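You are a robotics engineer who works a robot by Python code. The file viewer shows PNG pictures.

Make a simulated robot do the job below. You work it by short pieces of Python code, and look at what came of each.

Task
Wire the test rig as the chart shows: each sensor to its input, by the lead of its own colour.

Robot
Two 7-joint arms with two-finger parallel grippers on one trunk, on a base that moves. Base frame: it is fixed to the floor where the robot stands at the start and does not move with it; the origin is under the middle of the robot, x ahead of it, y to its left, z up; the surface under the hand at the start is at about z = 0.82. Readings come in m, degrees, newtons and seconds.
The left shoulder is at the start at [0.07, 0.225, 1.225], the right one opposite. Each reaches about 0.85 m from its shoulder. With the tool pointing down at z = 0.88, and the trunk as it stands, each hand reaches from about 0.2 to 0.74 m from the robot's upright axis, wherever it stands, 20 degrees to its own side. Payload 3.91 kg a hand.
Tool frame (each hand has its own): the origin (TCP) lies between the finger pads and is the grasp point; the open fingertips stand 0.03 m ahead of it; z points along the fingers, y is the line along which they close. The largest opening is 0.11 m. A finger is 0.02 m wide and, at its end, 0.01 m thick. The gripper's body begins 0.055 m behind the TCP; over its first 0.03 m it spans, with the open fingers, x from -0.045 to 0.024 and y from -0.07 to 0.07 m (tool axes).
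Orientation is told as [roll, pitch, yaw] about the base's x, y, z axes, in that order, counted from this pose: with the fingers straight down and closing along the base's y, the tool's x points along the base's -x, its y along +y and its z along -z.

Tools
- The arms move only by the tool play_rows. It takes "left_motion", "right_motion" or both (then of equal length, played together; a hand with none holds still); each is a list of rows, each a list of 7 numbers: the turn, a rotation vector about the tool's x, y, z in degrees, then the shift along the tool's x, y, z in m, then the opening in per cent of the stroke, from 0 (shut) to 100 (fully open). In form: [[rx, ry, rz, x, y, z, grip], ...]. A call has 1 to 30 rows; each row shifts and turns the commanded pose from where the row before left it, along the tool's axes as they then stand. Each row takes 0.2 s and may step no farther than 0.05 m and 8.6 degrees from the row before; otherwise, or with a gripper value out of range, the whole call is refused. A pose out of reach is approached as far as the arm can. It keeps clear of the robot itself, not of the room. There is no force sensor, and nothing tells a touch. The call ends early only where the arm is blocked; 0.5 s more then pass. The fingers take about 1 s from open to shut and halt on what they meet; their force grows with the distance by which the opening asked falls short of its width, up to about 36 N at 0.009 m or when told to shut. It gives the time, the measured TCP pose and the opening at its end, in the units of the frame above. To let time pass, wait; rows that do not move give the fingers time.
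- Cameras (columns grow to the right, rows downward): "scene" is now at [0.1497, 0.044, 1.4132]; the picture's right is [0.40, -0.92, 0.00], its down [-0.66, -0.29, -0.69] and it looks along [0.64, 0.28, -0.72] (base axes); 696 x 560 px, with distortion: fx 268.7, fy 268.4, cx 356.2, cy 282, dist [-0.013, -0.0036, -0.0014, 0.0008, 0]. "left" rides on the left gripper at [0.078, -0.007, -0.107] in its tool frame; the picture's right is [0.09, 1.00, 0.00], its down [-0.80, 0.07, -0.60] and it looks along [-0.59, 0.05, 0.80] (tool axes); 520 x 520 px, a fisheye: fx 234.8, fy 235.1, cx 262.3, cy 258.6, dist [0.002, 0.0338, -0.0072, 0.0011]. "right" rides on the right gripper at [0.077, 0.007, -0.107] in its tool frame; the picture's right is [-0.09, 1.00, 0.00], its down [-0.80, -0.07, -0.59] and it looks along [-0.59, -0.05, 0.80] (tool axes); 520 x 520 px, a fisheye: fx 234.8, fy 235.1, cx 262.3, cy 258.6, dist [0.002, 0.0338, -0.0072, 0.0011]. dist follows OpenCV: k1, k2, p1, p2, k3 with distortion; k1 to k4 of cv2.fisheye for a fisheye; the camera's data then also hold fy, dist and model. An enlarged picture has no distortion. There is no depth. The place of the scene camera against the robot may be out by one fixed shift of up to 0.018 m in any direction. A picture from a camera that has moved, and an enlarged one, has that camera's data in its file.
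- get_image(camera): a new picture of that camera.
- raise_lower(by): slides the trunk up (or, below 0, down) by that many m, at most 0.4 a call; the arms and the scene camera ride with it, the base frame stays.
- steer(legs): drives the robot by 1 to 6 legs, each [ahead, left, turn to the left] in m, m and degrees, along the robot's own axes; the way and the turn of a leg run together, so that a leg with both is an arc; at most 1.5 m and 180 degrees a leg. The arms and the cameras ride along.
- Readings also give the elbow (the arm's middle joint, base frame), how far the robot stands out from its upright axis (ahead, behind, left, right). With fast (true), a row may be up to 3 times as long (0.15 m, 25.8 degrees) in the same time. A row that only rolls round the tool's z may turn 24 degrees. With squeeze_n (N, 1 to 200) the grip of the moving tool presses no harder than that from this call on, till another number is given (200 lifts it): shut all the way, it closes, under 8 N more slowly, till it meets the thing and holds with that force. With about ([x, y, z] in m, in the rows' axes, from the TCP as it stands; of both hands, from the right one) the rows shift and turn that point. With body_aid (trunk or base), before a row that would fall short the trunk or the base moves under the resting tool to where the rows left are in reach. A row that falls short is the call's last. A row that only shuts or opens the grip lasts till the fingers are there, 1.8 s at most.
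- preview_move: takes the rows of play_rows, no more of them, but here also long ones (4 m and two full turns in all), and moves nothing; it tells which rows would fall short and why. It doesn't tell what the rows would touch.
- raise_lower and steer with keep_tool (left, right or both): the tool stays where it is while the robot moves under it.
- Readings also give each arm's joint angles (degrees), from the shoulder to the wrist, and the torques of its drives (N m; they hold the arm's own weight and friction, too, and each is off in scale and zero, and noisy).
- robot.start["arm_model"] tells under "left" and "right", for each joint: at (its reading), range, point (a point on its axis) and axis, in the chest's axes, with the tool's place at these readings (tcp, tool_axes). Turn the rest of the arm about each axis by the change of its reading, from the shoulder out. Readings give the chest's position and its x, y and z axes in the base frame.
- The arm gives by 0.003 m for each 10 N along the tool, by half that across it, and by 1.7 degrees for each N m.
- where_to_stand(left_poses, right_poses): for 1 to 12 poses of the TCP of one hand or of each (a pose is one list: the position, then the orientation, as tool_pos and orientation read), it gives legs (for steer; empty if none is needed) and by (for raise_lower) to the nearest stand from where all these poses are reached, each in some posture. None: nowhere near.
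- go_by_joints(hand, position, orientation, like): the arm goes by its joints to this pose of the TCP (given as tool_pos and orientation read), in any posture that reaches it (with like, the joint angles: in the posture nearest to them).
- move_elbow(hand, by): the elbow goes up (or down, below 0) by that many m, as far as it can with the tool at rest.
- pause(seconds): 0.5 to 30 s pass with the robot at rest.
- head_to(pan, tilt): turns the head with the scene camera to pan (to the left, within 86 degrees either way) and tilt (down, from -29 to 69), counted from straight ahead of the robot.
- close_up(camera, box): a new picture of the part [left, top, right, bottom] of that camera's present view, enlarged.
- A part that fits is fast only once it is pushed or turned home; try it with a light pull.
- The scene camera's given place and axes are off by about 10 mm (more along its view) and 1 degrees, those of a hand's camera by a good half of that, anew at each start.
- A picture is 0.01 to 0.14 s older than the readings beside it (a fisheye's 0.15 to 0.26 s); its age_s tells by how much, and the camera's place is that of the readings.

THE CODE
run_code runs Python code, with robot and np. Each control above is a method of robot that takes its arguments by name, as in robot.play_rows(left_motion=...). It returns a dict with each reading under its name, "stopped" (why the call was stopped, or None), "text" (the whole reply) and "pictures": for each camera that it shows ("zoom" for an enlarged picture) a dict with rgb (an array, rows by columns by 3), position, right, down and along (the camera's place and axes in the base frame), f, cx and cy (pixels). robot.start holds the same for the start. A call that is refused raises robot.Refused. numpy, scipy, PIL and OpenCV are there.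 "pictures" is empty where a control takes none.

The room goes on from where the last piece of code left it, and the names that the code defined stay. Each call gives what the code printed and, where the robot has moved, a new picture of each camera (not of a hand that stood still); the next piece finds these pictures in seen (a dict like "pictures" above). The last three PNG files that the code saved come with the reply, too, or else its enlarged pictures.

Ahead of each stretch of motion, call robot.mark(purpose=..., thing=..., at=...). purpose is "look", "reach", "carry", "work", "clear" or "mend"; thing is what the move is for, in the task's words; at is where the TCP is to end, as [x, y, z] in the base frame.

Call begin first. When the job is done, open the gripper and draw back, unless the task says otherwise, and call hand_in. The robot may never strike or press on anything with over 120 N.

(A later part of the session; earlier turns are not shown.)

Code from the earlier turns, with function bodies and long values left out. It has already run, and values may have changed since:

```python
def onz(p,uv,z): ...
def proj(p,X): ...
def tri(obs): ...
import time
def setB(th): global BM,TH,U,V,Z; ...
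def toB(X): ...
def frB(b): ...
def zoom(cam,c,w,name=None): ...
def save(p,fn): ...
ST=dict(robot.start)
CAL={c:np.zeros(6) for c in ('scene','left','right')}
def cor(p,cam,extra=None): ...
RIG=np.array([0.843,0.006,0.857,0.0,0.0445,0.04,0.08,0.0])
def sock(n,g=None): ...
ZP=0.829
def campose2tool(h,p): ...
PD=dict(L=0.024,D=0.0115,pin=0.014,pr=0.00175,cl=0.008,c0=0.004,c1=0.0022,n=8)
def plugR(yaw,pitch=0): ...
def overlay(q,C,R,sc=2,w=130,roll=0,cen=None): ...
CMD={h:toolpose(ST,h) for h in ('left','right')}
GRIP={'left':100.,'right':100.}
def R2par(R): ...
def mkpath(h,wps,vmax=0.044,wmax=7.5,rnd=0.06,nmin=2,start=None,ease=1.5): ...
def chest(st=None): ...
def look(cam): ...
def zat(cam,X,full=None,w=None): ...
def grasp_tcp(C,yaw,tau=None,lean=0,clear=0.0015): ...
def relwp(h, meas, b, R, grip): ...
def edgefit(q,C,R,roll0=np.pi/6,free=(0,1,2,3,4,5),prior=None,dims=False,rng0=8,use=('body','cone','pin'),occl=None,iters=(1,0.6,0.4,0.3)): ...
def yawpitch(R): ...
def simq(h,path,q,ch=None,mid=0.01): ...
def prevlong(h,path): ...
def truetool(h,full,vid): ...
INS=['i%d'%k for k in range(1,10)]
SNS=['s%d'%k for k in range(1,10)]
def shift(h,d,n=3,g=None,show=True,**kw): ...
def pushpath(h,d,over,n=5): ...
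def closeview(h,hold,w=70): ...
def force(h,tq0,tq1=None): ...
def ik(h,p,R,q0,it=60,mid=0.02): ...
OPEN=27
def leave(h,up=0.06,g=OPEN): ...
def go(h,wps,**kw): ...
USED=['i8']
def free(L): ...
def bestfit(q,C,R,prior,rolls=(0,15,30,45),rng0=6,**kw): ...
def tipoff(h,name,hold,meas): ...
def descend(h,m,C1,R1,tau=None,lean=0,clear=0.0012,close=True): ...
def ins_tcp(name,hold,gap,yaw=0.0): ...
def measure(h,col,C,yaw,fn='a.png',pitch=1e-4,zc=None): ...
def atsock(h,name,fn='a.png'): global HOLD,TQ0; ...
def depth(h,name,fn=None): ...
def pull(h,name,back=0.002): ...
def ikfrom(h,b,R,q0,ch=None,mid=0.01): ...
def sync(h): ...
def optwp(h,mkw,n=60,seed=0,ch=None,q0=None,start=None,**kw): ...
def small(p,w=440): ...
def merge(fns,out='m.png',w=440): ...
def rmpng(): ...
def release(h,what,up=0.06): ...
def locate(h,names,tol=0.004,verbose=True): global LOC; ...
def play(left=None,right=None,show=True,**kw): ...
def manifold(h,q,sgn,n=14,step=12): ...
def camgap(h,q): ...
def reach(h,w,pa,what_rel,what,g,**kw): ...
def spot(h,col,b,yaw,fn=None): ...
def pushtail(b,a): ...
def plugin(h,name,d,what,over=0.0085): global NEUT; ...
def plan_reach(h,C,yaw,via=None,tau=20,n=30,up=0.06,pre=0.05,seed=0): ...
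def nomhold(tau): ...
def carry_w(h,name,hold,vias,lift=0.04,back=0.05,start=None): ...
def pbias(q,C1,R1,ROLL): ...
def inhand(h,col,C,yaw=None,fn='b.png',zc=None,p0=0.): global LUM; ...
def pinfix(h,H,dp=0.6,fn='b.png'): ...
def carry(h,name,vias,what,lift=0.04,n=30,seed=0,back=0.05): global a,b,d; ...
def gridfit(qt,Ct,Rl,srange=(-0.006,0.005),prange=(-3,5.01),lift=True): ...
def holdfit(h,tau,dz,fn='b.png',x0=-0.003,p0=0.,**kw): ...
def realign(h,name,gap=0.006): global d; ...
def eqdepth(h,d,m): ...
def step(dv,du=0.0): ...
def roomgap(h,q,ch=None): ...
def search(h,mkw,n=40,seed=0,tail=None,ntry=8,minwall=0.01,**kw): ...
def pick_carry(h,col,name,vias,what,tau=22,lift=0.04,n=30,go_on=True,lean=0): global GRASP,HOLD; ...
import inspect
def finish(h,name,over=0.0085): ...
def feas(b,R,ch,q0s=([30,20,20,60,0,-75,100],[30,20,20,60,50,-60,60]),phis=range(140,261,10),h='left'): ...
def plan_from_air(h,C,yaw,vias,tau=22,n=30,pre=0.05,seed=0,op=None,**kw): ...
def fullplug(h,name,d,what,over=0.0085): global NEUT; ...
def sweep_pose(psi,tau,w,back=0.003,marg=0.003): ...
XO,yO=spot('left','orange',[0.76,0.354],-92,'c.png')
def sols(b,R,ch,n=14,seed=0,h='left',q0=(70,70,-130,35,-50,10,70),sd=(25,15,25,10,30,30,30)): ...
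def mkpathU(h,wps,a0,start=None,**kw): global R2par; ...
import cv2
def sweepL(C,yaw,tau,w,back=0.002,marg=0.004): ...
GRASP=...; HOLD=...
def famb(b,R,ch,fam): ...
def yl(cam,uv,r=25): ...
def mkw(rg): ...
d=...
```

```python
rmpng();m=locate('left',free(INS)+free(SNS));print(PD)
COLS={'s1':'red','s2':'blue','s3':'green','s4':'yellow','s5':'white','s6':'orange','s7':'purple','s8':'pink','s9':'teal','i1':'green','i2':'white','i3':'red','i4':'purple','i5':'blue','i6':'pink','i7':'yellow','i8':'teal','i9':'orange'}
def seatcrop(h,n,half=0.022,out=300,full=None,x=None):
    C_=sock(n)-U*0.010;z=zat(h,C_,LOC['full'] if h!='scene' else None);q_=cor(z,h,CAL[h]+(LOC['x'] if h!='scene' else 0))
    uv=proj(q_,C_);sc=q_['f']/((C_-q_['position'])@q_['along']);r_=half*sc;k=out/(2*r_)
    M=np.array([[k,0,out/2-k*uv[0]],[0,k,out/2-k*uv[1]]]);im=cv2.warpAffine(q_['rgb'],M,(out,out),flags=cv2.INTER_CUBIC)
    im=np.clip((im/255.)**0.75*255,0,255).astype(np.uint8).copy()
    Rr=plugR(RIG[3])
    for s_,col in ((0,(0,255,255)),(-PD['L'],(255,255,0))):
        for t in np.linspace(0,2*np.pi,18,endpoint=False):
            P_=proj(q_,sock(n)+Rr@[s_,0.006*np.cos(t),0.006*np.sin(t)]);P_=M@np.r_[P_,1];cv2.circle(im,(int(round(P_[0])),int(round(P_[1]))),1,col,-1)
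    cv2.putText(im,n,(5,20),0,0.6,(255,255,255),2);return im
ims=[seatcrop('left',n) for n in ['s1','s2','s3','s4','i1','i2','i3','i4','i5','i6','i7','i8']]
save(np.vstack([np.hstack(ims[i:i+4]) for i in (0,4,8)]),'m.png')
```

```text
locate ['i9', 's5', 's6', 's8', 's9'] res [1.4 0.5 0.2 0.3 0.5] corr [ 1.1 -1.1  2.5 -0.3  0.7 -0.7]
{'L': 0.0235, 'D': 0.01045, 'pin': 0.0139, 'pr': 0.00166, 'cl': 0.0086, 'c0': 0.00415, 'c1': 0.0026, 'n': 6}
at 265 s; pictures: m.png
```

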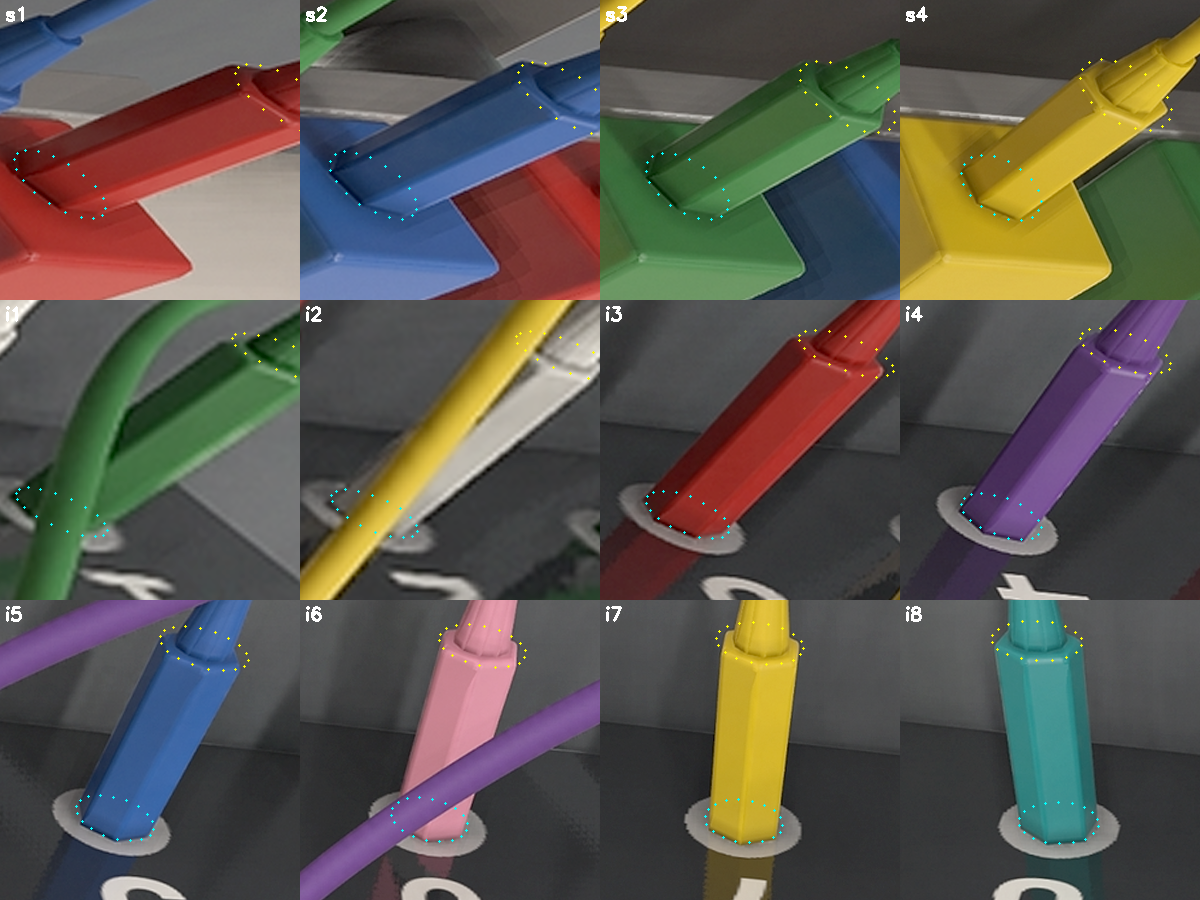

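```python
rmpng();X=frB([0.466,0.046,ZP]);yaw=136.
c0,Rc0=chest()
for z in (1.38,1.44):
    ch=(c0+[0,0,z-c0[2]],Rc0);g,R=grasp_tcp(X,yaw,22)
    for x in feas(g,R,ch,q0s=([0,10,0,90,20,-70,140],[0,10,0,90,-30,-70,-170]),phis=range(120,221,15)): print(z,x)
g,o=plan_reach('left',X,yaw,via=[0.62,-0.13,1.0],tau=22,up=0.05,n=40)
```

```text
1.38 (150, [-34, -1, 22, 108, 42, -100, 124], 15, np.float64(0.156), [0.22, 0.1, 1.12])
1.38 (165, [-28, -13, 44, 109, -23, -98, 165], 7, np.float64(0.171), [0.19, 0.04, 1.11])
1.38 (180, [-12, -17, 64, 103, -73, -105, -164], 6, np.float64(0.165), [0.22, -0.02, 1.09])
NO PATH 0 [(np.float64(0.127), np.float64(1.1), -7, [0.294, 0.152]), (np.float64(0.0), np.float64(1.12), -6, [0.265, 0.151]), (np.float64(0.097), np.float64(1.1), -8, [0.294, 0.152]), (np.float64(0.037), np.float64(1.09), -7, [0.294, 0.151]), (np.float64(0.048), np.float64(1.1), -7, [0.294, 0.151])]
at 265 s; pictures: none, as the robot has not moved
```

```python
b0=toB(CMD['left'][0]);a0=R2par(CMD['left'][1]);q0=np.array(ST['left_joint angles'])
rg=np.random.default_rng(1);cands=[]
for i in range(60):
    tau=22;g,R=grasp_tcp(X,yaw,tau);a_=(yaw,tau,0)
    w=[(b0+[-0.006,0,0.05],(a0[0],a0[1]+rg.uniform(0,6),0),OPEN),(np.array([0.64,-0.10,0.99])+rg.uniform(-.04,.04,3)*[1,1.5,0.3],(yaw*rg.uniform(.35,.7),rg.uniform(15,40),rg.uniform(-22,10)),OPEN),(g+[0.01,0,0.075],(yaw*0.93,tau+rg.uniform(-3,5),rg.uniform(-10,5)),OPEN),(g+[0,0,0.05],a_,OPEN)]
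    pa=mkpath('left',w,rnd=[0.025,0.08,0.015]);pt=pa+mkpath('left',[(g,a_,OPEN)],start=pa[-1][:2],vmax=0.025,ease=0)
    q_,e,mg,ez,Q=simq('left',pt,q0)
    if e<0.001: cands.append((min(mg,12)+Q[:,1].min()-0.15*abs(np.diff(Q,axis=0)).max(),w,pa,pt,Q,mg,min(camgap('left',x) for x in Q)))
cands.sort(key=lambda x:-x[0]);print(len(cands))
for s_,w,pa,pt,Q,mg,cg in cands[:5]:
    print(round(s_,1),len(pa),round(mg),round(cg,3),Q[:,1].min().round(),abs(np.diff(Q,axis=0)).max().round(),Q[-1].round(),prevlong('left',pt)[:150])
```

```text
33
0.6 23 10 0.138 -8.0 8.0 [-33.  -7.  31. 110.  13. -98. 142.] every row is in reach
0.1 22 9 0.137 -8.0 8.0 [-33.  -7.  31. 110.  13. -98. 142.] every row is in reach
-0.1 22 9 0.137 -7.0 11.0 [-33.  -7.  30. 110.  15. -98. 141.] every row is in reach
-0.8 22 8 0.137 -7.0 12.0 [-33.  -7.  30. 110.  15. -98. 141.] every row is in reach
-1.3 23 8 0.138 -8.0 12.0 [-33.  -7.  31. 110.  14. -98. 142.] every row is in reach
at 265 s; pictures: scene
```

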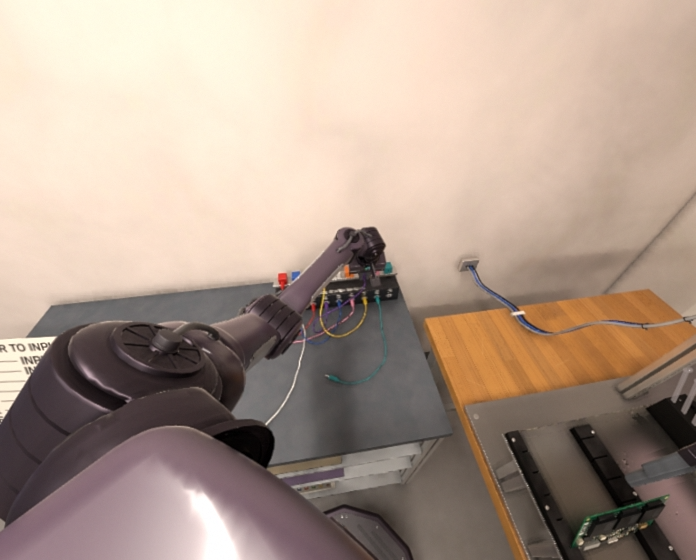

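```python
s_,w,pa,pt,Q,mg,cg=cands[0]
reach('left',w,pa,'purple plug in the purple sensor','white lead, free plug',g)
time.sleep(0.6);LUM=True;m,C1,R1,ROLL,q=measure('left','white',X,yaw);merge(['a.png'],w=400)
```

```text
t 271.9 stopped None
  left B [0.4776 0.0398 0.9005] ori [ -0.1    -22.1    136.0154] w 0.0295 q [-34.2, -8.7, 34.2, 118.6, 7.6, -105.1, 144.2] elb [0.1825 0.0798 1.1219]
  robot B [ 0.085  -0.1028] -51.3 chest z 1.3784
   left meas-cmd mm [ 1.7  3.3 -1.9]
locate [] res None corr [-0.  -0.  -0.  -0.8  0.2 -0.1]
plug [0.4651 0.0485 0.8254] [132.2  -0. ] roll 38 med 0.2 146 9 | free z [0.4667 0.0469 0.8272] [132.    1.5] 0.16
tool z true/read/cam/cmd [0.9002 0.9005 0.8999 0.9024]
at 272 s; pictures: scene, left, m.png
```

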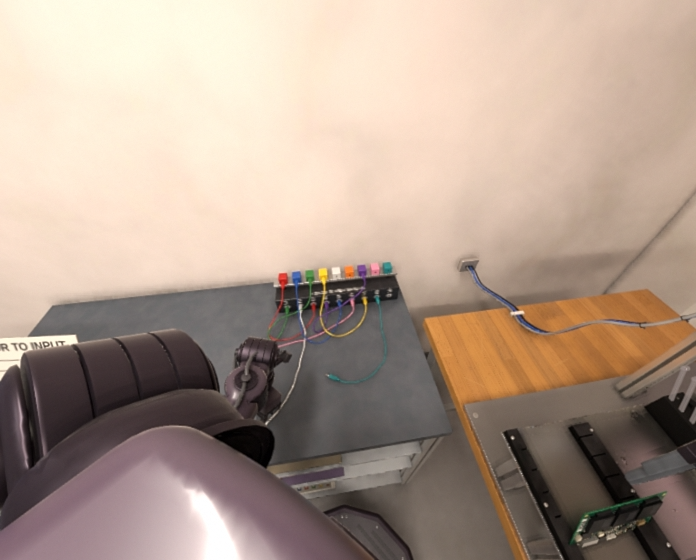

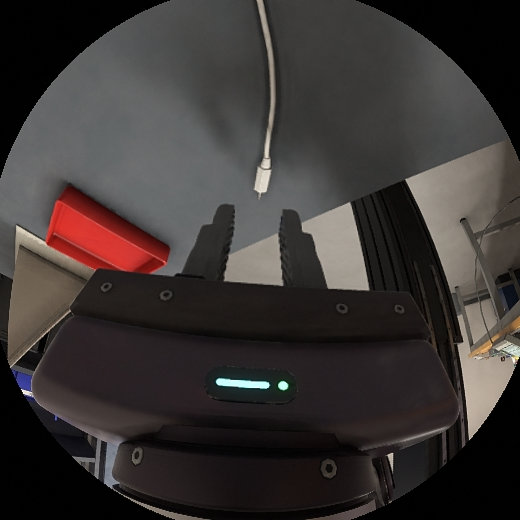

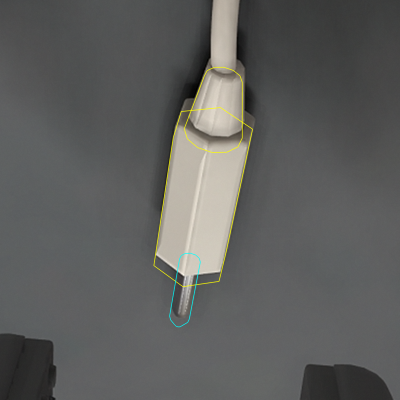

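```python
rmpng();C1=C1-R1[:,0]*0.0015
def part_down(h,m,C1,R1,tau=22,above=0.016):
    g,R=grasp_tcp(C1,yawpitch(R1)[0],tau,0,0.0012);w=relwp(h,m,g+[0,0,above],R,GRIP[h])
    pa=mkpath(h,[w],vmax=0.02);t=prevlong(h,pa+[(pa[-1][0]-[0,0,above],pa[-1][1],pa[-1][2])]);assert 'every row' in t,t
    play(**{h:pa});time.sleep(0.6)
part_down('left',m,C1,R1)
m=locate('left',[]);z=zat('left',C1,LOC['full']);q=cor(z,'left',CAL['left']+LOC['x'])
C2,R2,ro,inf=edgefit(q,C1,R1,np.radians(35),prior=[.003,.003,1e-6,.1,1e-4,.1],rng0=4);print(toB(C1),toB(C2),yawpitch(R2),inf['med'],inf['npin'])
save(overlay(q,C2,R2,2,220,ro),'a.png');merge(['a.png'],w=440)
```

```text
t 273.3 stopped None
  left B [0.476  0.0373 0.8689] ori [  0.     -22.     132.2154] w 0.0295 q [-34.2, -8.0, 32.1, 113.6, 6.9, -99.6, 143.4] elb [0.1825 0.0848 1.1228]
  robot B [ 0.085  -0.1028] -51.3 chest z 1.3784
   left meas-cmd mm [ 1.8  2.8 -1.5]
locate [] res None corr [-0.  -0.  -0.  -0.6  0.7  0.1]
[0.4662 0.0474 0.8254] [0.4666 0.0468 0.8254] (np.float64(132.3356479985855), np.float64(-0.00011480168489000224)) 0.2852893172306725 11
at 273 s; pictures: scene, left, m.png
```

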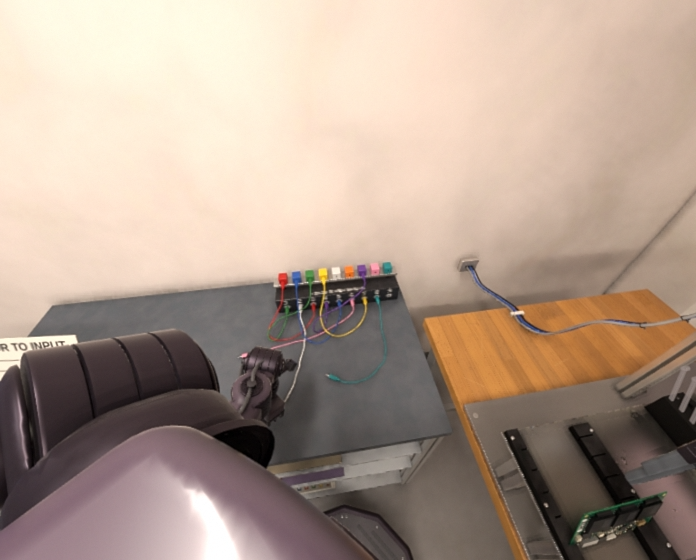

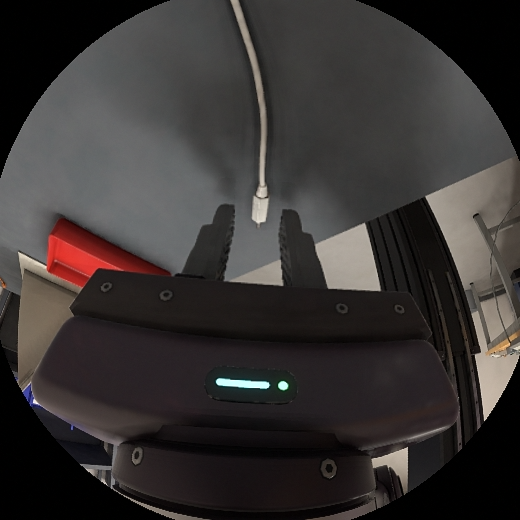

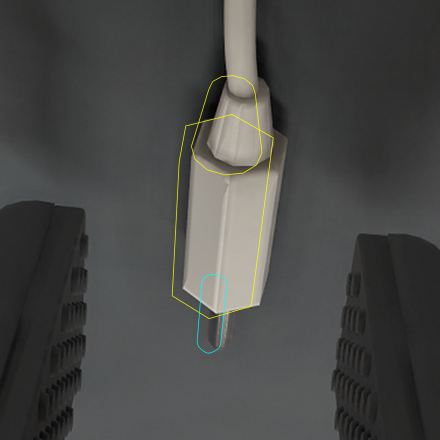

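```python
rmpng();C1=C2+m[1][:,1]*0.0016-R2[:,0]*0.0007;R1=R2
def last_down(h,m,C1,R1,tau=22):
    global HOLD,GRASP
    g,R=grasp_tcp(C1,yawpitch(R1)[0],tau,0,0.0012);w=relwp(h,m,g,R,GRIP[h])
    pa=mkpath(h,[w],vmax=0.012);pa+=[(pa[-1][0],pa[-1][1],w[2]),(pa[-1][0],pa[-1][1],0.)]
    play(**{h:pa});time.sleep(0.6);mm=locate(h,free(INS)+free(SNS));GRASP=(R2par(mm[1])[1],mm[0][2]-ZP)
    print('tool z true/read/cam/cmd',np.round([mm[0][2],ST[h+'_tool_pos'][2],campose2tool(h,LOC['full'])[0][2],CMD[h][0][2]],4))
    HOLD=holdfit(h,*GRASP)
last_down('left',m,C1,R1)
```

```text
t 276.3 stopped None
  left B [0.4755 0.0366 0.853 ] ori [  0.     -22.3    132.3154] w 0.0107 q [-33.5, -7.2, 31.0, 110.3, 7.4, -97.7, 144.1] elb [0.1886 0.0812 1.1193]
  robot B [ 0.085  -0.1028] -51.3 chest z 1.3793
   left meas-cmd mm [ 2.1  3.6 -1.2]
locate [] res None corr [-0.  -0.  -0.  -0.2  0.3  0.3]
tool z true/read/cam/cmd [0.8529 0.853  0.8528 0.8542]
grid [(46, 0.4, 0.0, 40), (45, 0.4, 0.0, 36), (45, 0.2, -0.5, 36), (45, 0.2, -1.0, 36)]
hold centre [-0.0034  0.0001  0.0309] pitch -0.9 roll 37 tip [-0.027   0.0002  0.0409] 0.37 18
at 276 s; pictures: scene, left, b.png
```

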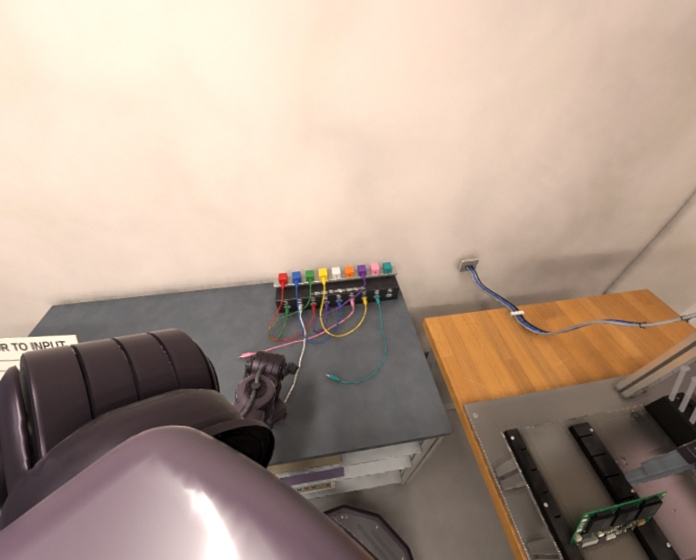

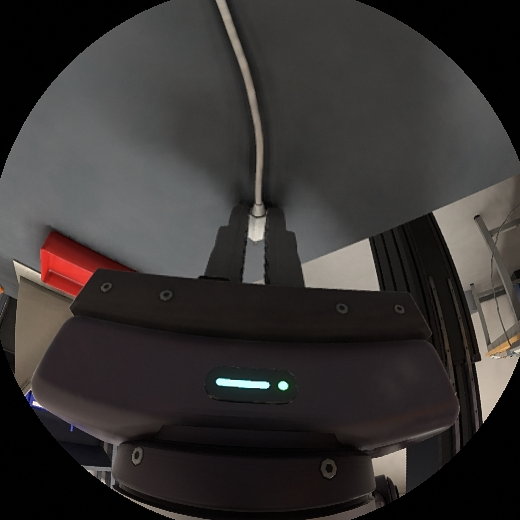

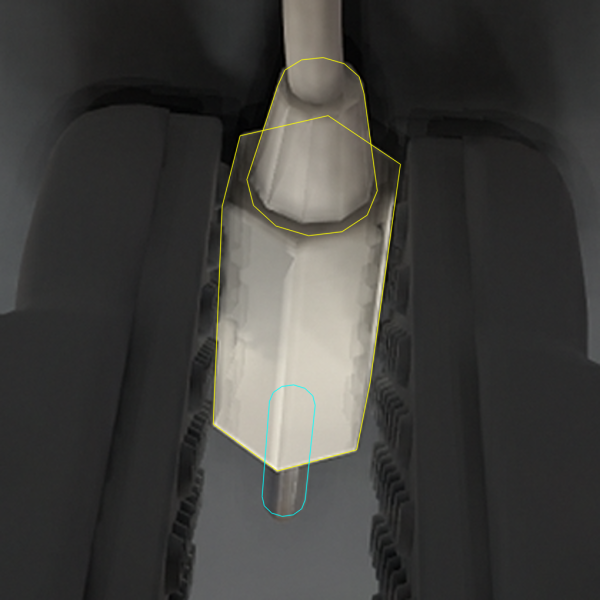

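```python
src=inspect.getsource(search).replace("Q[:,1].min()>-5","Q[:,1].min()>min(-5,q0[1]-3)");exec(src)
carry('left','s5',[[0.56,-0.02,0.97],[0.69,-0.13,1.01]],'white lead, free plug to the white sensor',n=50)
```

```text
path 23 rows, margin 7 camgap 0.143 elbow z 1.12 chart,wall [0.277 0.134] q end [ 19.  34.   9.  67. -45. -67.  80.] [[132.0, 23.0, 5.0], [65.0, 31.0, -14.0], [20.0, 33.0, -12.0], [-0.0, 26.0, 1.0], [-0.0, 23.0, -0.0]]
t 282.1 stopped None
  left B [ 0.8415 -0.195   0.9566] ori [  0.2    -23.5     -0.3846] w 0.0107 q [17.2, 34.7, 9.0, 69.7, -46.4, -67.6, 82.3] elb [0.4982 0.0212 1.1504]
  robot B [ 0.085  -0.1028] -51.3 chest z 1.3797
   left meas-cmd mm [ 1.3  2.5 -1.7]
locate ['i9', 's5', 's6', 's8', 's9'] res [0.3 0.1 0.2 0.2 0.2] corr [-0.2  0.1 -0.7  0.8 -0.2  0.3]
in-hand tip change mm [-0.05 -0.05  0.02] 0.52 16
s5 tip-socket mm [-4.65  1.54 -1.48] axis yaw,pitch [0.1 0.3] meas-cmd [ 2.2  1.5 -1.7]
at 282 s; pictures: scene, left, m.png
```

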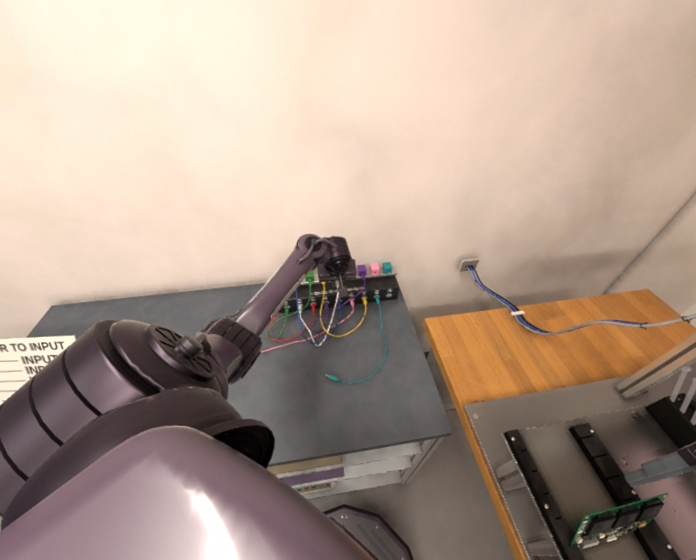

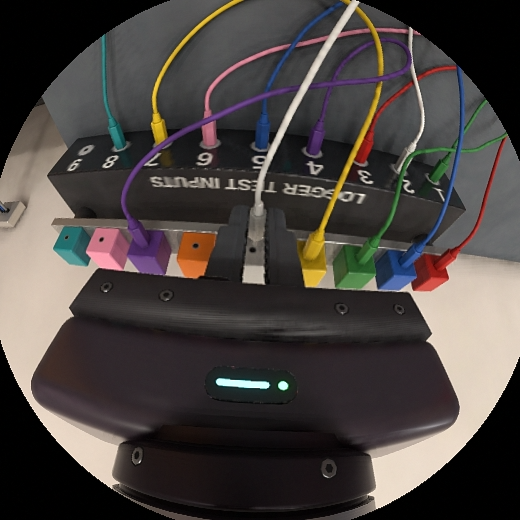

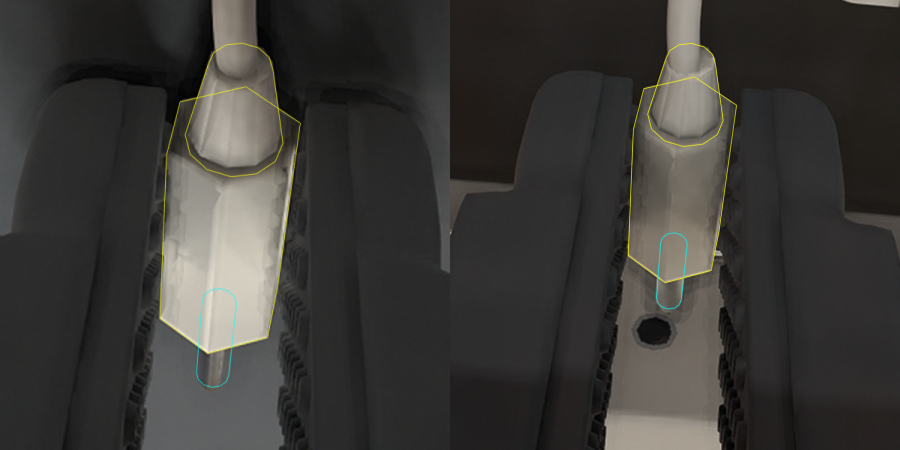

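```python
def finish(h,name,over=0.0095):
    rmpng();p1,R=CMD[h];a_=plugR(RIG[3])[:,0]
    play(**{h:[(p1+(NEUT+a_*over-p1)*s,R,0.) for s in (0.3,0.6,0.85,1)]},show=False)
    d2,F,m_=depth(h,name,'b.png');e=eqdepth(h,d2,m_);ok=False
    if e>0.0132 and F[0]>13:
        d3,F,m_=pull(h,name,0.0025);e=eqdepth(h,d3,m_)
        if e>0.013: USED.append(name);ok=True
    print('SEATED' if ok else 'CHECK',name,ST[h+'_joint angles']);merge(['b.png','c.png'],w=400);return ok
fullplug('left','s5',d,'white plug into the white sensor',over=0.0095)
```

```text
s5 tip-socket mm [2.1  0.25 0.08] axis yaw,pitch [0.13 0.16] meas-cmd [-1.1  1.7 -1.5]
   F [ 4.2 -0.4 -0.7] n 4
s5 tip-socket mm [14.68  0.02 -0.69] axis yaw,pitch [-0.03 -0.63] meas-cmd [-6.1  1.4 -1.7]
   F [19.8 -1.7 -2.5] n 4
   depth with the pin on the axis 13.67
s5 tip-socket mm [14.92  0.09 -0.73] axis yaw,pitch [0.14 0.46] meas-cmd [ 5.6  1.6 -2.5]
   F [-4.7  0.7 -0.3] n 4
   depth with the pin on the axis 13.79
SEATED s5 [20.7, 36.6, 6.2, 65.0, -45.8, -65.2, 81.9]
at 285 s; pictures: scene, left, m.png
```

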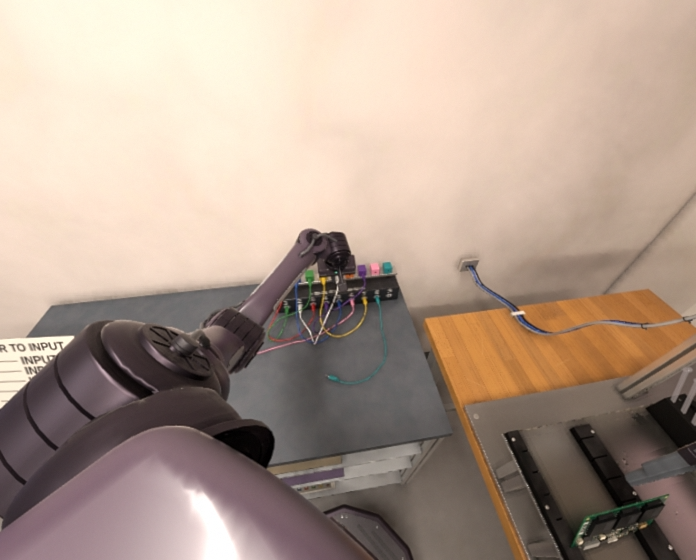

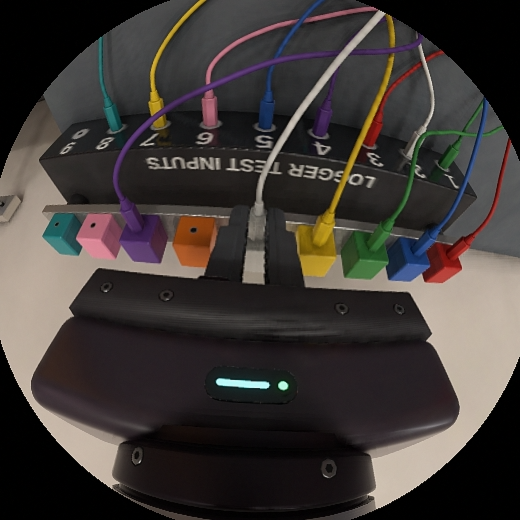

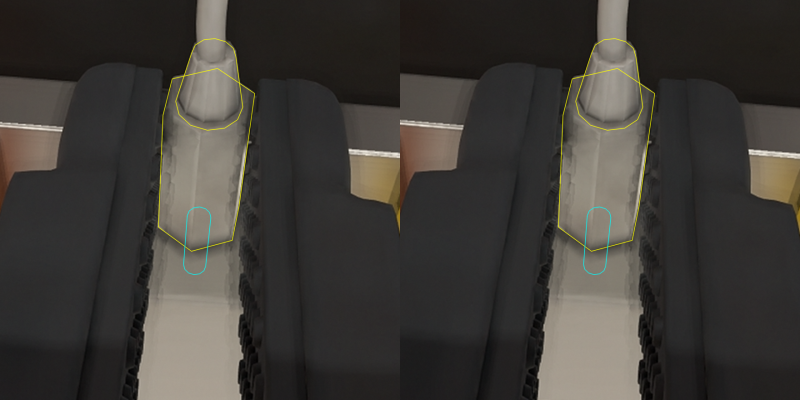

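```python
rmpng();LUM=False;X=frB([0.692,0.112,ZP]);yaw=100.
g,o=plan_reach('left',X,yaw,via=[0.75,-0.04,1.015],tau=22,up=0.05,n=40)
if o:
    reach('left',o[0],o[1],'white plug in the white sensor','pink lead, free plug',g)
    time.sleep(0.6);m,C1,R1,ROLL,q=measure('left','pink',X,yaw);merge(['a.png'],w=400)
```

```text
path 17 rows, margin 15 camgap 0.145 elbow z 1.1 chart,wall [0.253 0.149] q end [-10.  16.  50.  87. -31. -97. 131.] [[-0.0, 24.0, 0.0], [52.0, 29.0, -3.0], [95.0, 25.0, -6.0], [100.0, 22.0, 0.0]]
t 290.4 stopped None
  left B [0.6934 0.1007 0.8999] ori [ -0.2    -22.1    100.0154] w 0.0293 q [-11.0, 15.6, 49.8, 87.0, -27.7, -96.8, 129.2] elb [0.3539 0.0736 1.0965]
  robot B [ 0.085  -0.1028] -51.3 chest z 1.3789
   left meas-cmd mm [-0.9  2.2 -2.5]
locate [] res None corr [-0.  -0.  -0.   0.9  0.5  0.1]
plug [0.6905 0.1074 0.8254] [97.9  0. ] roll 14 med 0.21 207 33 | free z [0.6907 0.1065 0.8266] [98.  -0.3] 0.13
tool z true/read/cam/cmd [0.8995 0.8999 0.8991 0.9024]
at 290 s; pictures: scene, left, m.png
```

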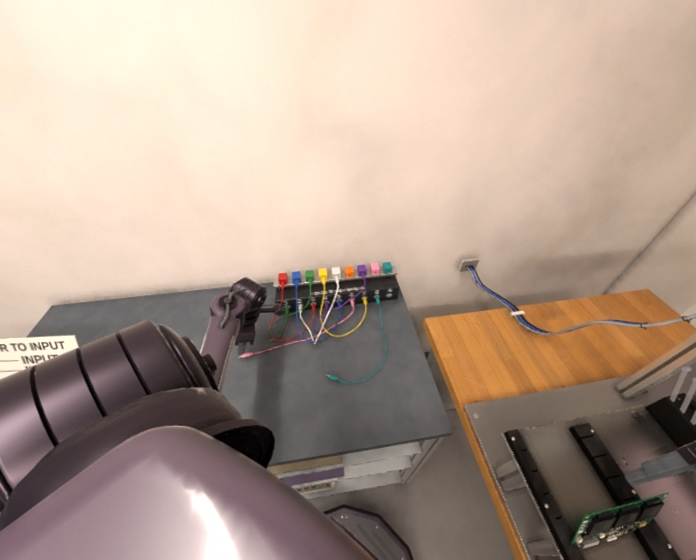

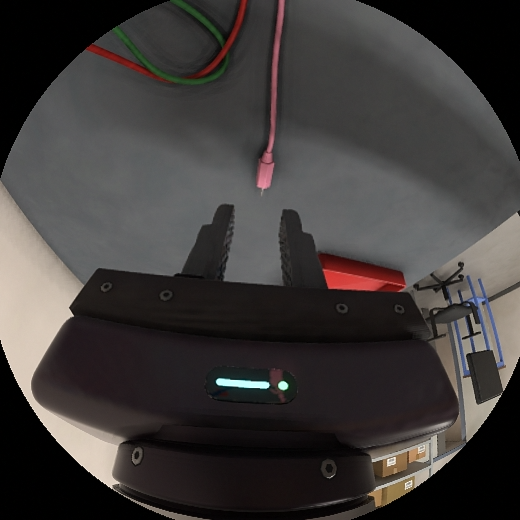

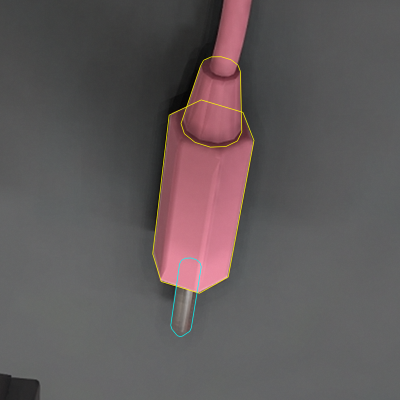

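```python
rmpng();pick_carry('left','pink','s8',None,'',tau=22,go_on=False)
z=zoom('scene',(335,335),110);save(z,'a.png');merge(['b.png','a.png'],w=600)
```

```text
t 292.3 stopped None
  left B [0.6946 0.0931 0.8525] ori [  0.     -22.2     98.0154] w 0.0106 q [-12.3, 18.2, 43.2, 79.5, -24.8, -89.2, 131.0] elb [0.362  0.0886 1.1021]
  robot B [ 0.085  -0.1028] -51.3 chest z 1.3789
   left meas-cmd mm [ 2.1  1.4 -2.6]
locate [] res None corr [-0.  -0.  -0.  -0.6 -0.1 -0.1]
tool z true/read/cam/cmd [0.8525 0.8525 0.8525 0.8551]
grid [(43, -0.2, -0.5, 20), (43, -0.2, -0.5, 16), (42, -0.2, 0.0, 16), (42, -0.2, 0.0, 20)]
hold centre [-0.0029 -0.0001  0.0304] pitch -0.3 roll 21 tip [-0.0265 -0.0001  0.0403] 0.43 20
at 292 s; pictures: scene, left, m.png
```

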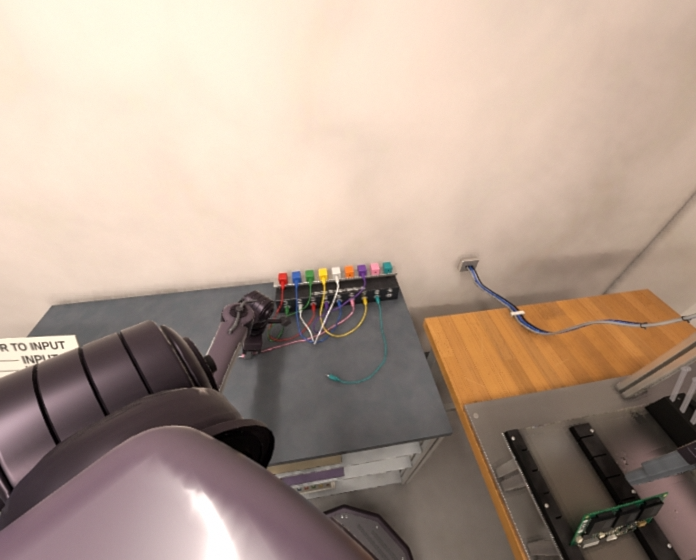

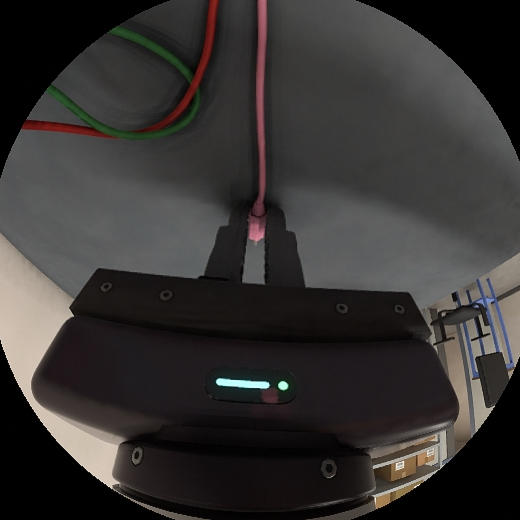

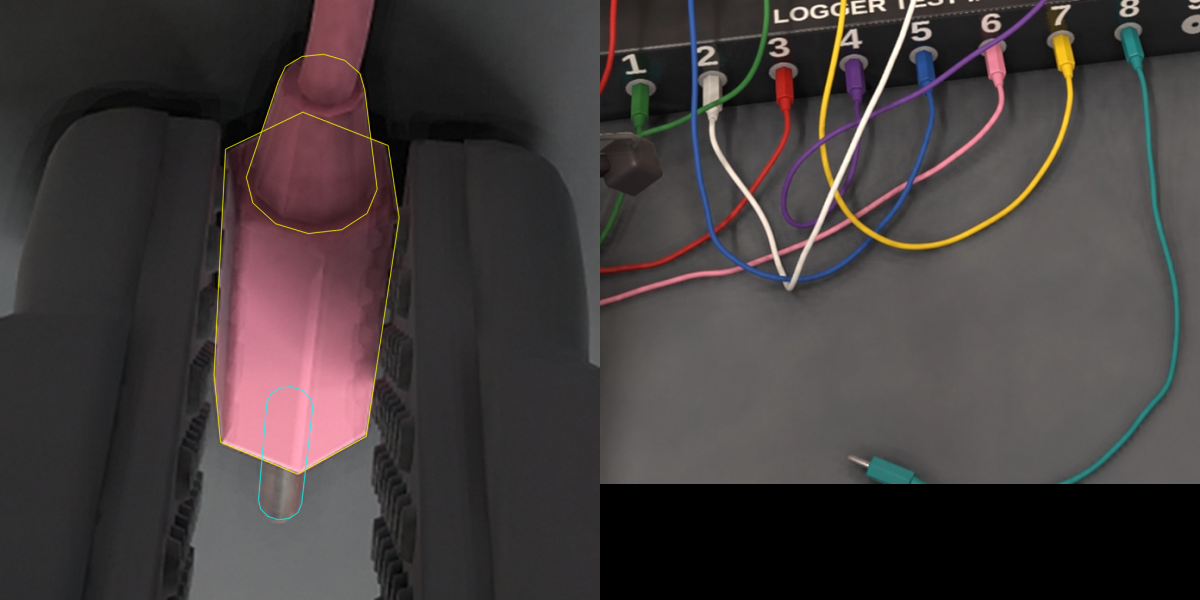

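```python
rmpng();carry('left','s8',[[0.585,-0.02,0.90],[0.555,-0.18,0.915],[0.68,-0.30,0.99]],'pink lead, free plug to the pink sensor',lift=0.03,n=60)
```

```text
path 21 rows, margin 15 camgap 0.151 elbow z 1.1 chart,wall [0.25  0.133] q end [ 44.  30. -20.  44. -41. -62.  90.] [[98.0, 27.0, 3.0], [89.0, 32.0, -10.0], [39.0, 24.0, -19.0], [9.0, 35.0, -4.0], [0.0, 27.0, 4.0], [0.0, 23.0, 0.0]]
t 297.1 stopped None
  left B [ 0.843  -0.3304  0.9574] ori [  0.1    -22.8      0.2154] w 0.0106 q [41.5, 29.4, -16.4, 47.6, -39.2, -64.9, 88.0] elb [ 0.5354 -0.075   1.1925]
  robot B [ 0.085  -0.1028] -51.3 chest z 1.3782
   left meas-cmd mm [ 1.7  2.  -0.8]
locate ['i9', 's6', 's8', 's9'] res [0.6 0.6 0.7 0.3] corr [ 0.5 -0.8  1.8 -0.2  0.3 -1.7]
in-hand tip change mm [-0.02  0.16  0.01] 0.47 21
s8 tip-socket mm [-6.13  0.95 -1.29] axis yaw,pitch [0.1 0.2] meas-cmd [ 0.8  0.9 -1.4]
at 297 s; pictures: scene, left, m.png
```

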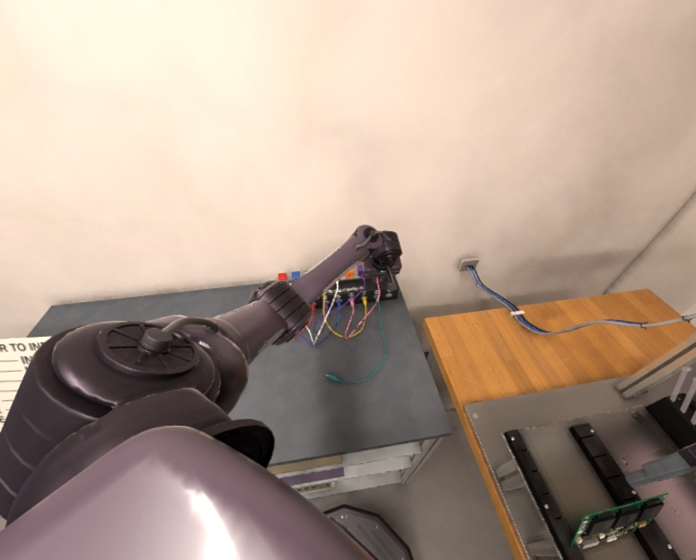

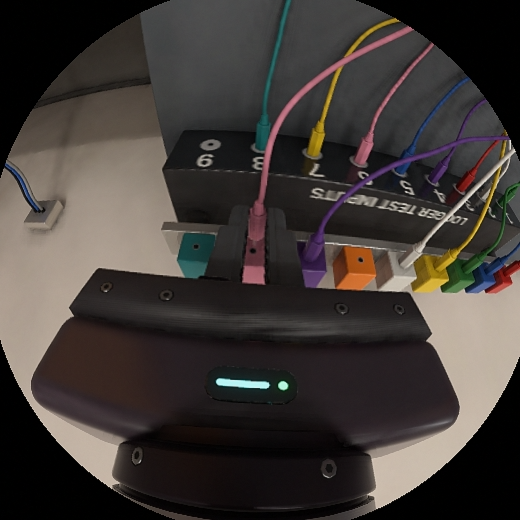

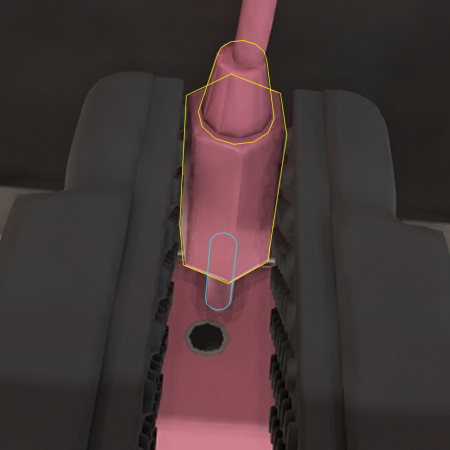

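```python
fullplug('left','s8',d,'pink plug into the pink sensor',over=0.0095)
```

```text
s8 tip-socket mm [ 3.76 -0.27 -0.08] axis yaw,pitch [0.33 0.15] meas-cmd [-0.9  0.4 -1.5]
   F [ 3.8 -1.8 -2.7] n 3
s8 tip-socket mm [13.8  -0.27 -0.49] axis yaw,pitch [ 0.06 -0.88] meas-cmd [-8.3  0.3 -1.2]
   F [23.3 -4.9 -3.9] n 3
   depth with the pin on the axis 13.09
CHECK s8 [49.5, 27.6, -19.0, 34.2, -34.8, -61.2, 80.8]
at 300 s; pictures: scene, right, left, m.png
```

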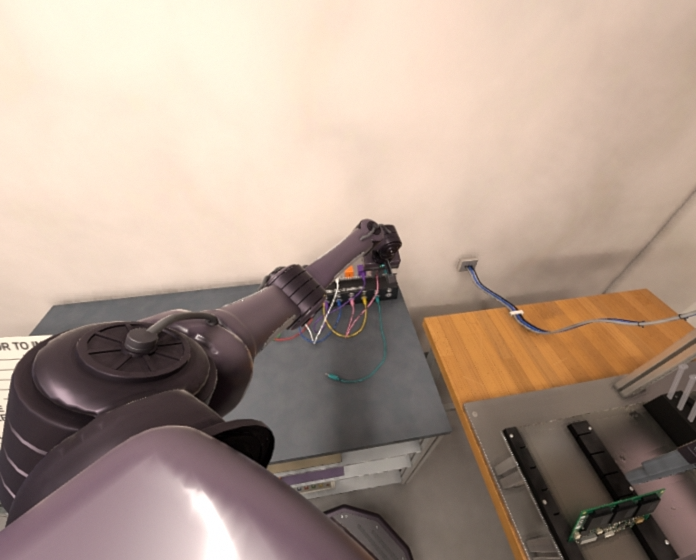

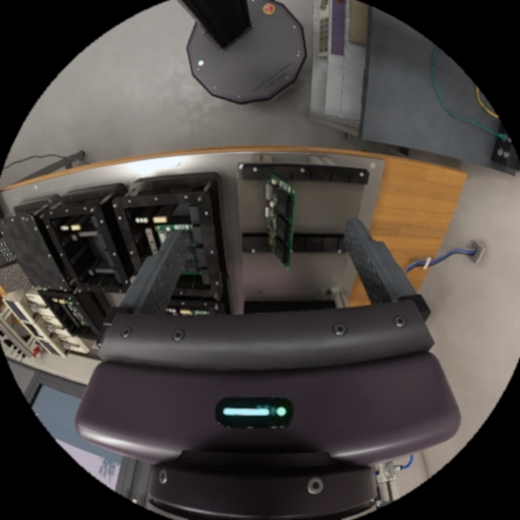

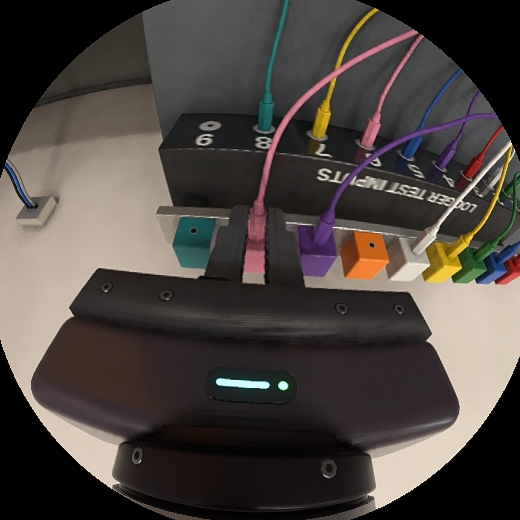

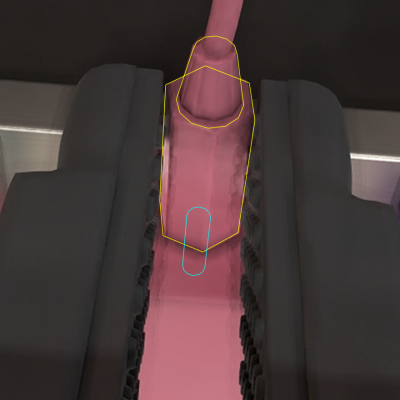

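```python
d3,F,m_=pull('left','s8',0.003);e=eqdepth('left',d3,m_);merge(['b.png','c.png'],w=400)
```

```text
s8 tip-socket mm [14.   -0.11 -0.37] axis yaw,pitch [0.25 0.07] meas-cmd [ 3.9  0.7 -1.7]
   F [-2.2 -1.  -0.5] n 3
   depth with the pin on the axis 13.46
at 300 s; pictures: scene, right, m.png
```

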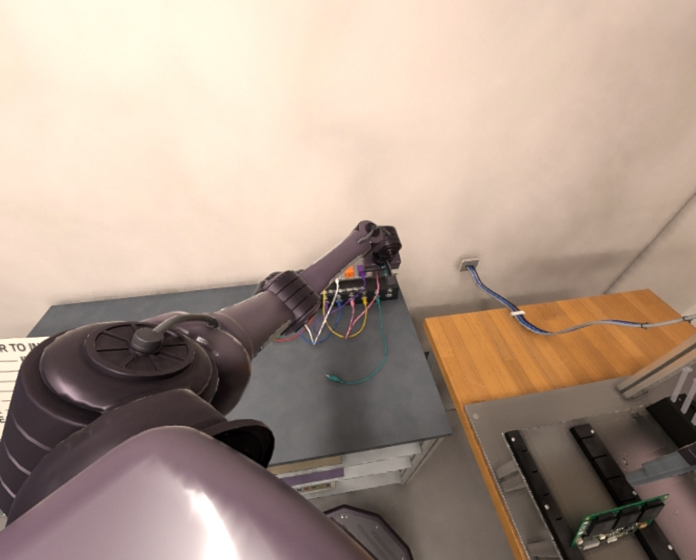

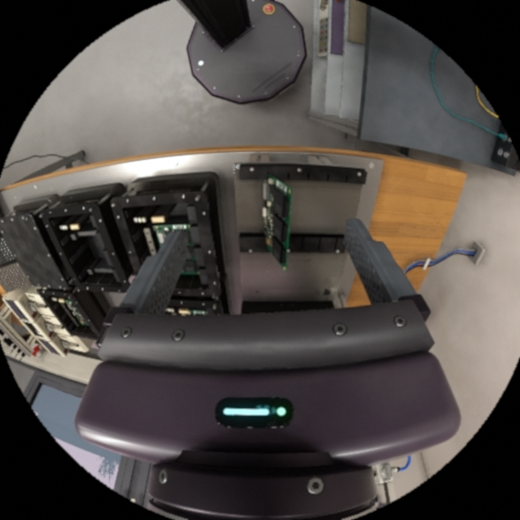

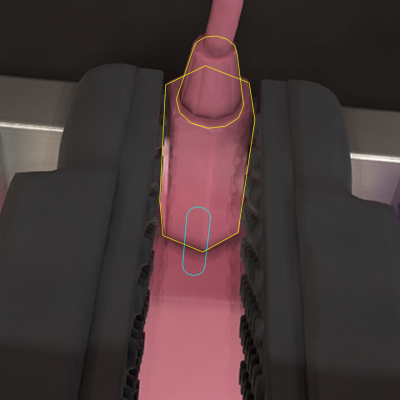

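```python
USED.append('s8');rmpng()
ps=cor(look('scene'),'scene');pr=cor(look('right'),'right')
print('right tcp',toB(ST['right_tool_pos']),ST['right_orientation'])
zs=zoom('scene',(615,490),150);zr=zoom('right',(270,225),150);save(zs,'a.png');save(zr,'b.png');print(zs['rgb'].shape,zr['rgb'].shape)
merge(['a.png','b.png'],w=640)
c0,Rc0=chest()
for z in (1.20,1.23,1.26):
    ch=(c0+[0,0,z-c0[2]],Rc0)
    for tau in (10,13,16):
        for off in (0,0.02):
            g,R=grasp_tcp(XO,-91,tau);g=g+[off,0,0];print(z,tau,off,famb(g,R,ch,'d'))
```

```text
right tcp [ 0.1658 -0.4552  1.2652] [0.0, 0.0, -64.2]
(562, 696, 3) (520, 520, 3)
1.2 10 0 (-176, [-2, 54, 105, 39, -20, -100, -118], 15, 0.027, [0.5, 0.15, 1.04])
1.2 10 0.02 (179, [-3, 60, 103, 28, -18, -95, -118], 20, 0.034, [0.51, 0.16, 1.07])
1.2 13 0 (-175, [-3, 57, 108, 33, -18, -100, -120], 15, 0.022, [0.5, 0.16, 1.05])
1.2 13 0.02 (-168, [-1, 64, 101, 22, 4, -95, -138], 20, 0.045, [0.52, 0.16, 1.08])
1.2 16 0 (-167, [-2, 60, 104, 29, 4, -100, -140], 15, 0.033, [0.51, 0.16, 1.07])
1.2 16 0.02 None
1.23 10 0 (-171, [0, 54, 99, 35, 4, -96, -138], 19, 0.043, [0.5, 0.14, 1.07])
1.23 10 0.02 (-170, [0, 61, 99, 22, 3, -90, -136], 20, 0.047, [0.52, 0.15, 1.1])
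1.23 13 0 (-169, [-2, 57, 102, 29, 2, -95, -138], 20, 0.034, [0.51, 0.15, 1.08])
1.23 13 0.02 None
1.23 16 0 (-167, [-5, 62, 108, 19, 2, -93, -138], 17, 0.025, [0.51, 0.16, 1.11])
1.23 16 0.02 None
1.26 10 0 (-172, [-1, 55, 100, 27, 1, -90, -136], 25, 0.036, [0.5, 0.15, 1.11])
1.26 10 0.02 None
1.26 13 0 (-170, [-4, 61, 105, 17, 0, -87, -137], 15, 0.025, [0.51, 0.16, 1.13])
1.26 13 0.02 None
1.26 16 0 None
1.26 16 0.02 None
at 300 s; pictures: m.png
```

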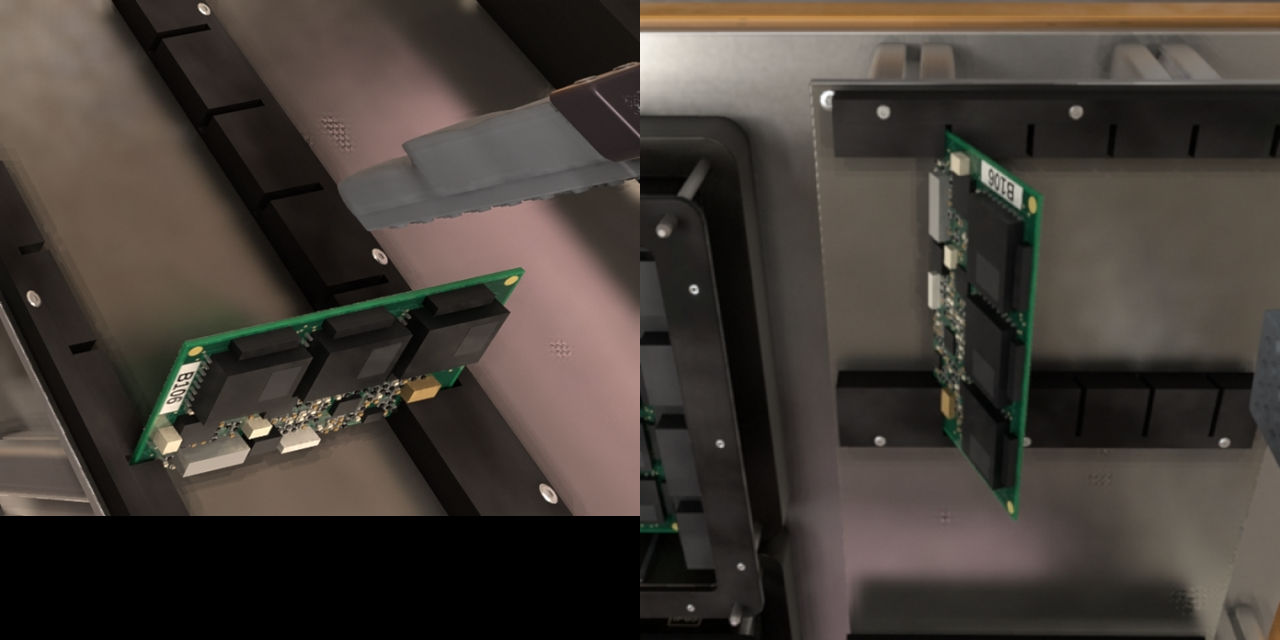

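```python
rmpng();qs_=cor(zs,'scene');qr_=cor(zr,'right');ks=696/640;kr=520/640
for nm,a_,b_ in (('pcb near top',(195,351),(1032-640,205)),('pcb far top',(511,281),(1011-640,508)),('screw',(34,298),(1076-640,112))):
    t_=tri([(qs_,np.array(a_)*ks),(qr_,np.array(b_)*kr)]);print(nm,toB(t_[0]).round(3),np.round(t_[1],4))
p=cor(look('right'),'right')
for nm,px in (('post',(188,198)),('frame',(118,200))):
    print(nm,[toB(onz(p,px,z)).round(2) for z in (0.95,1.05,1.12)])
```

```text
pcb near top [ 0.2   -0.483  1.076] [0. 0.]
pcb far top [ 0.2   -0.613  1.076] [0.0004 0.0004]
screw [ 0.222 -0.47   1.013] [0.0003 0.0003]
post [array([ 0.02, -0.54,  0.95]), array([ 0.05, -0.5 ,  1.05]), array([ 0.08, -0.47,  1.12])]
frame [array([-0.15, -0.53,  0.95]), array([-0.07, -0.49,  1.05]), array([-0.02, -0.47,  1.12])]
at 300 s; pictures: none, as the robot has not moved
```

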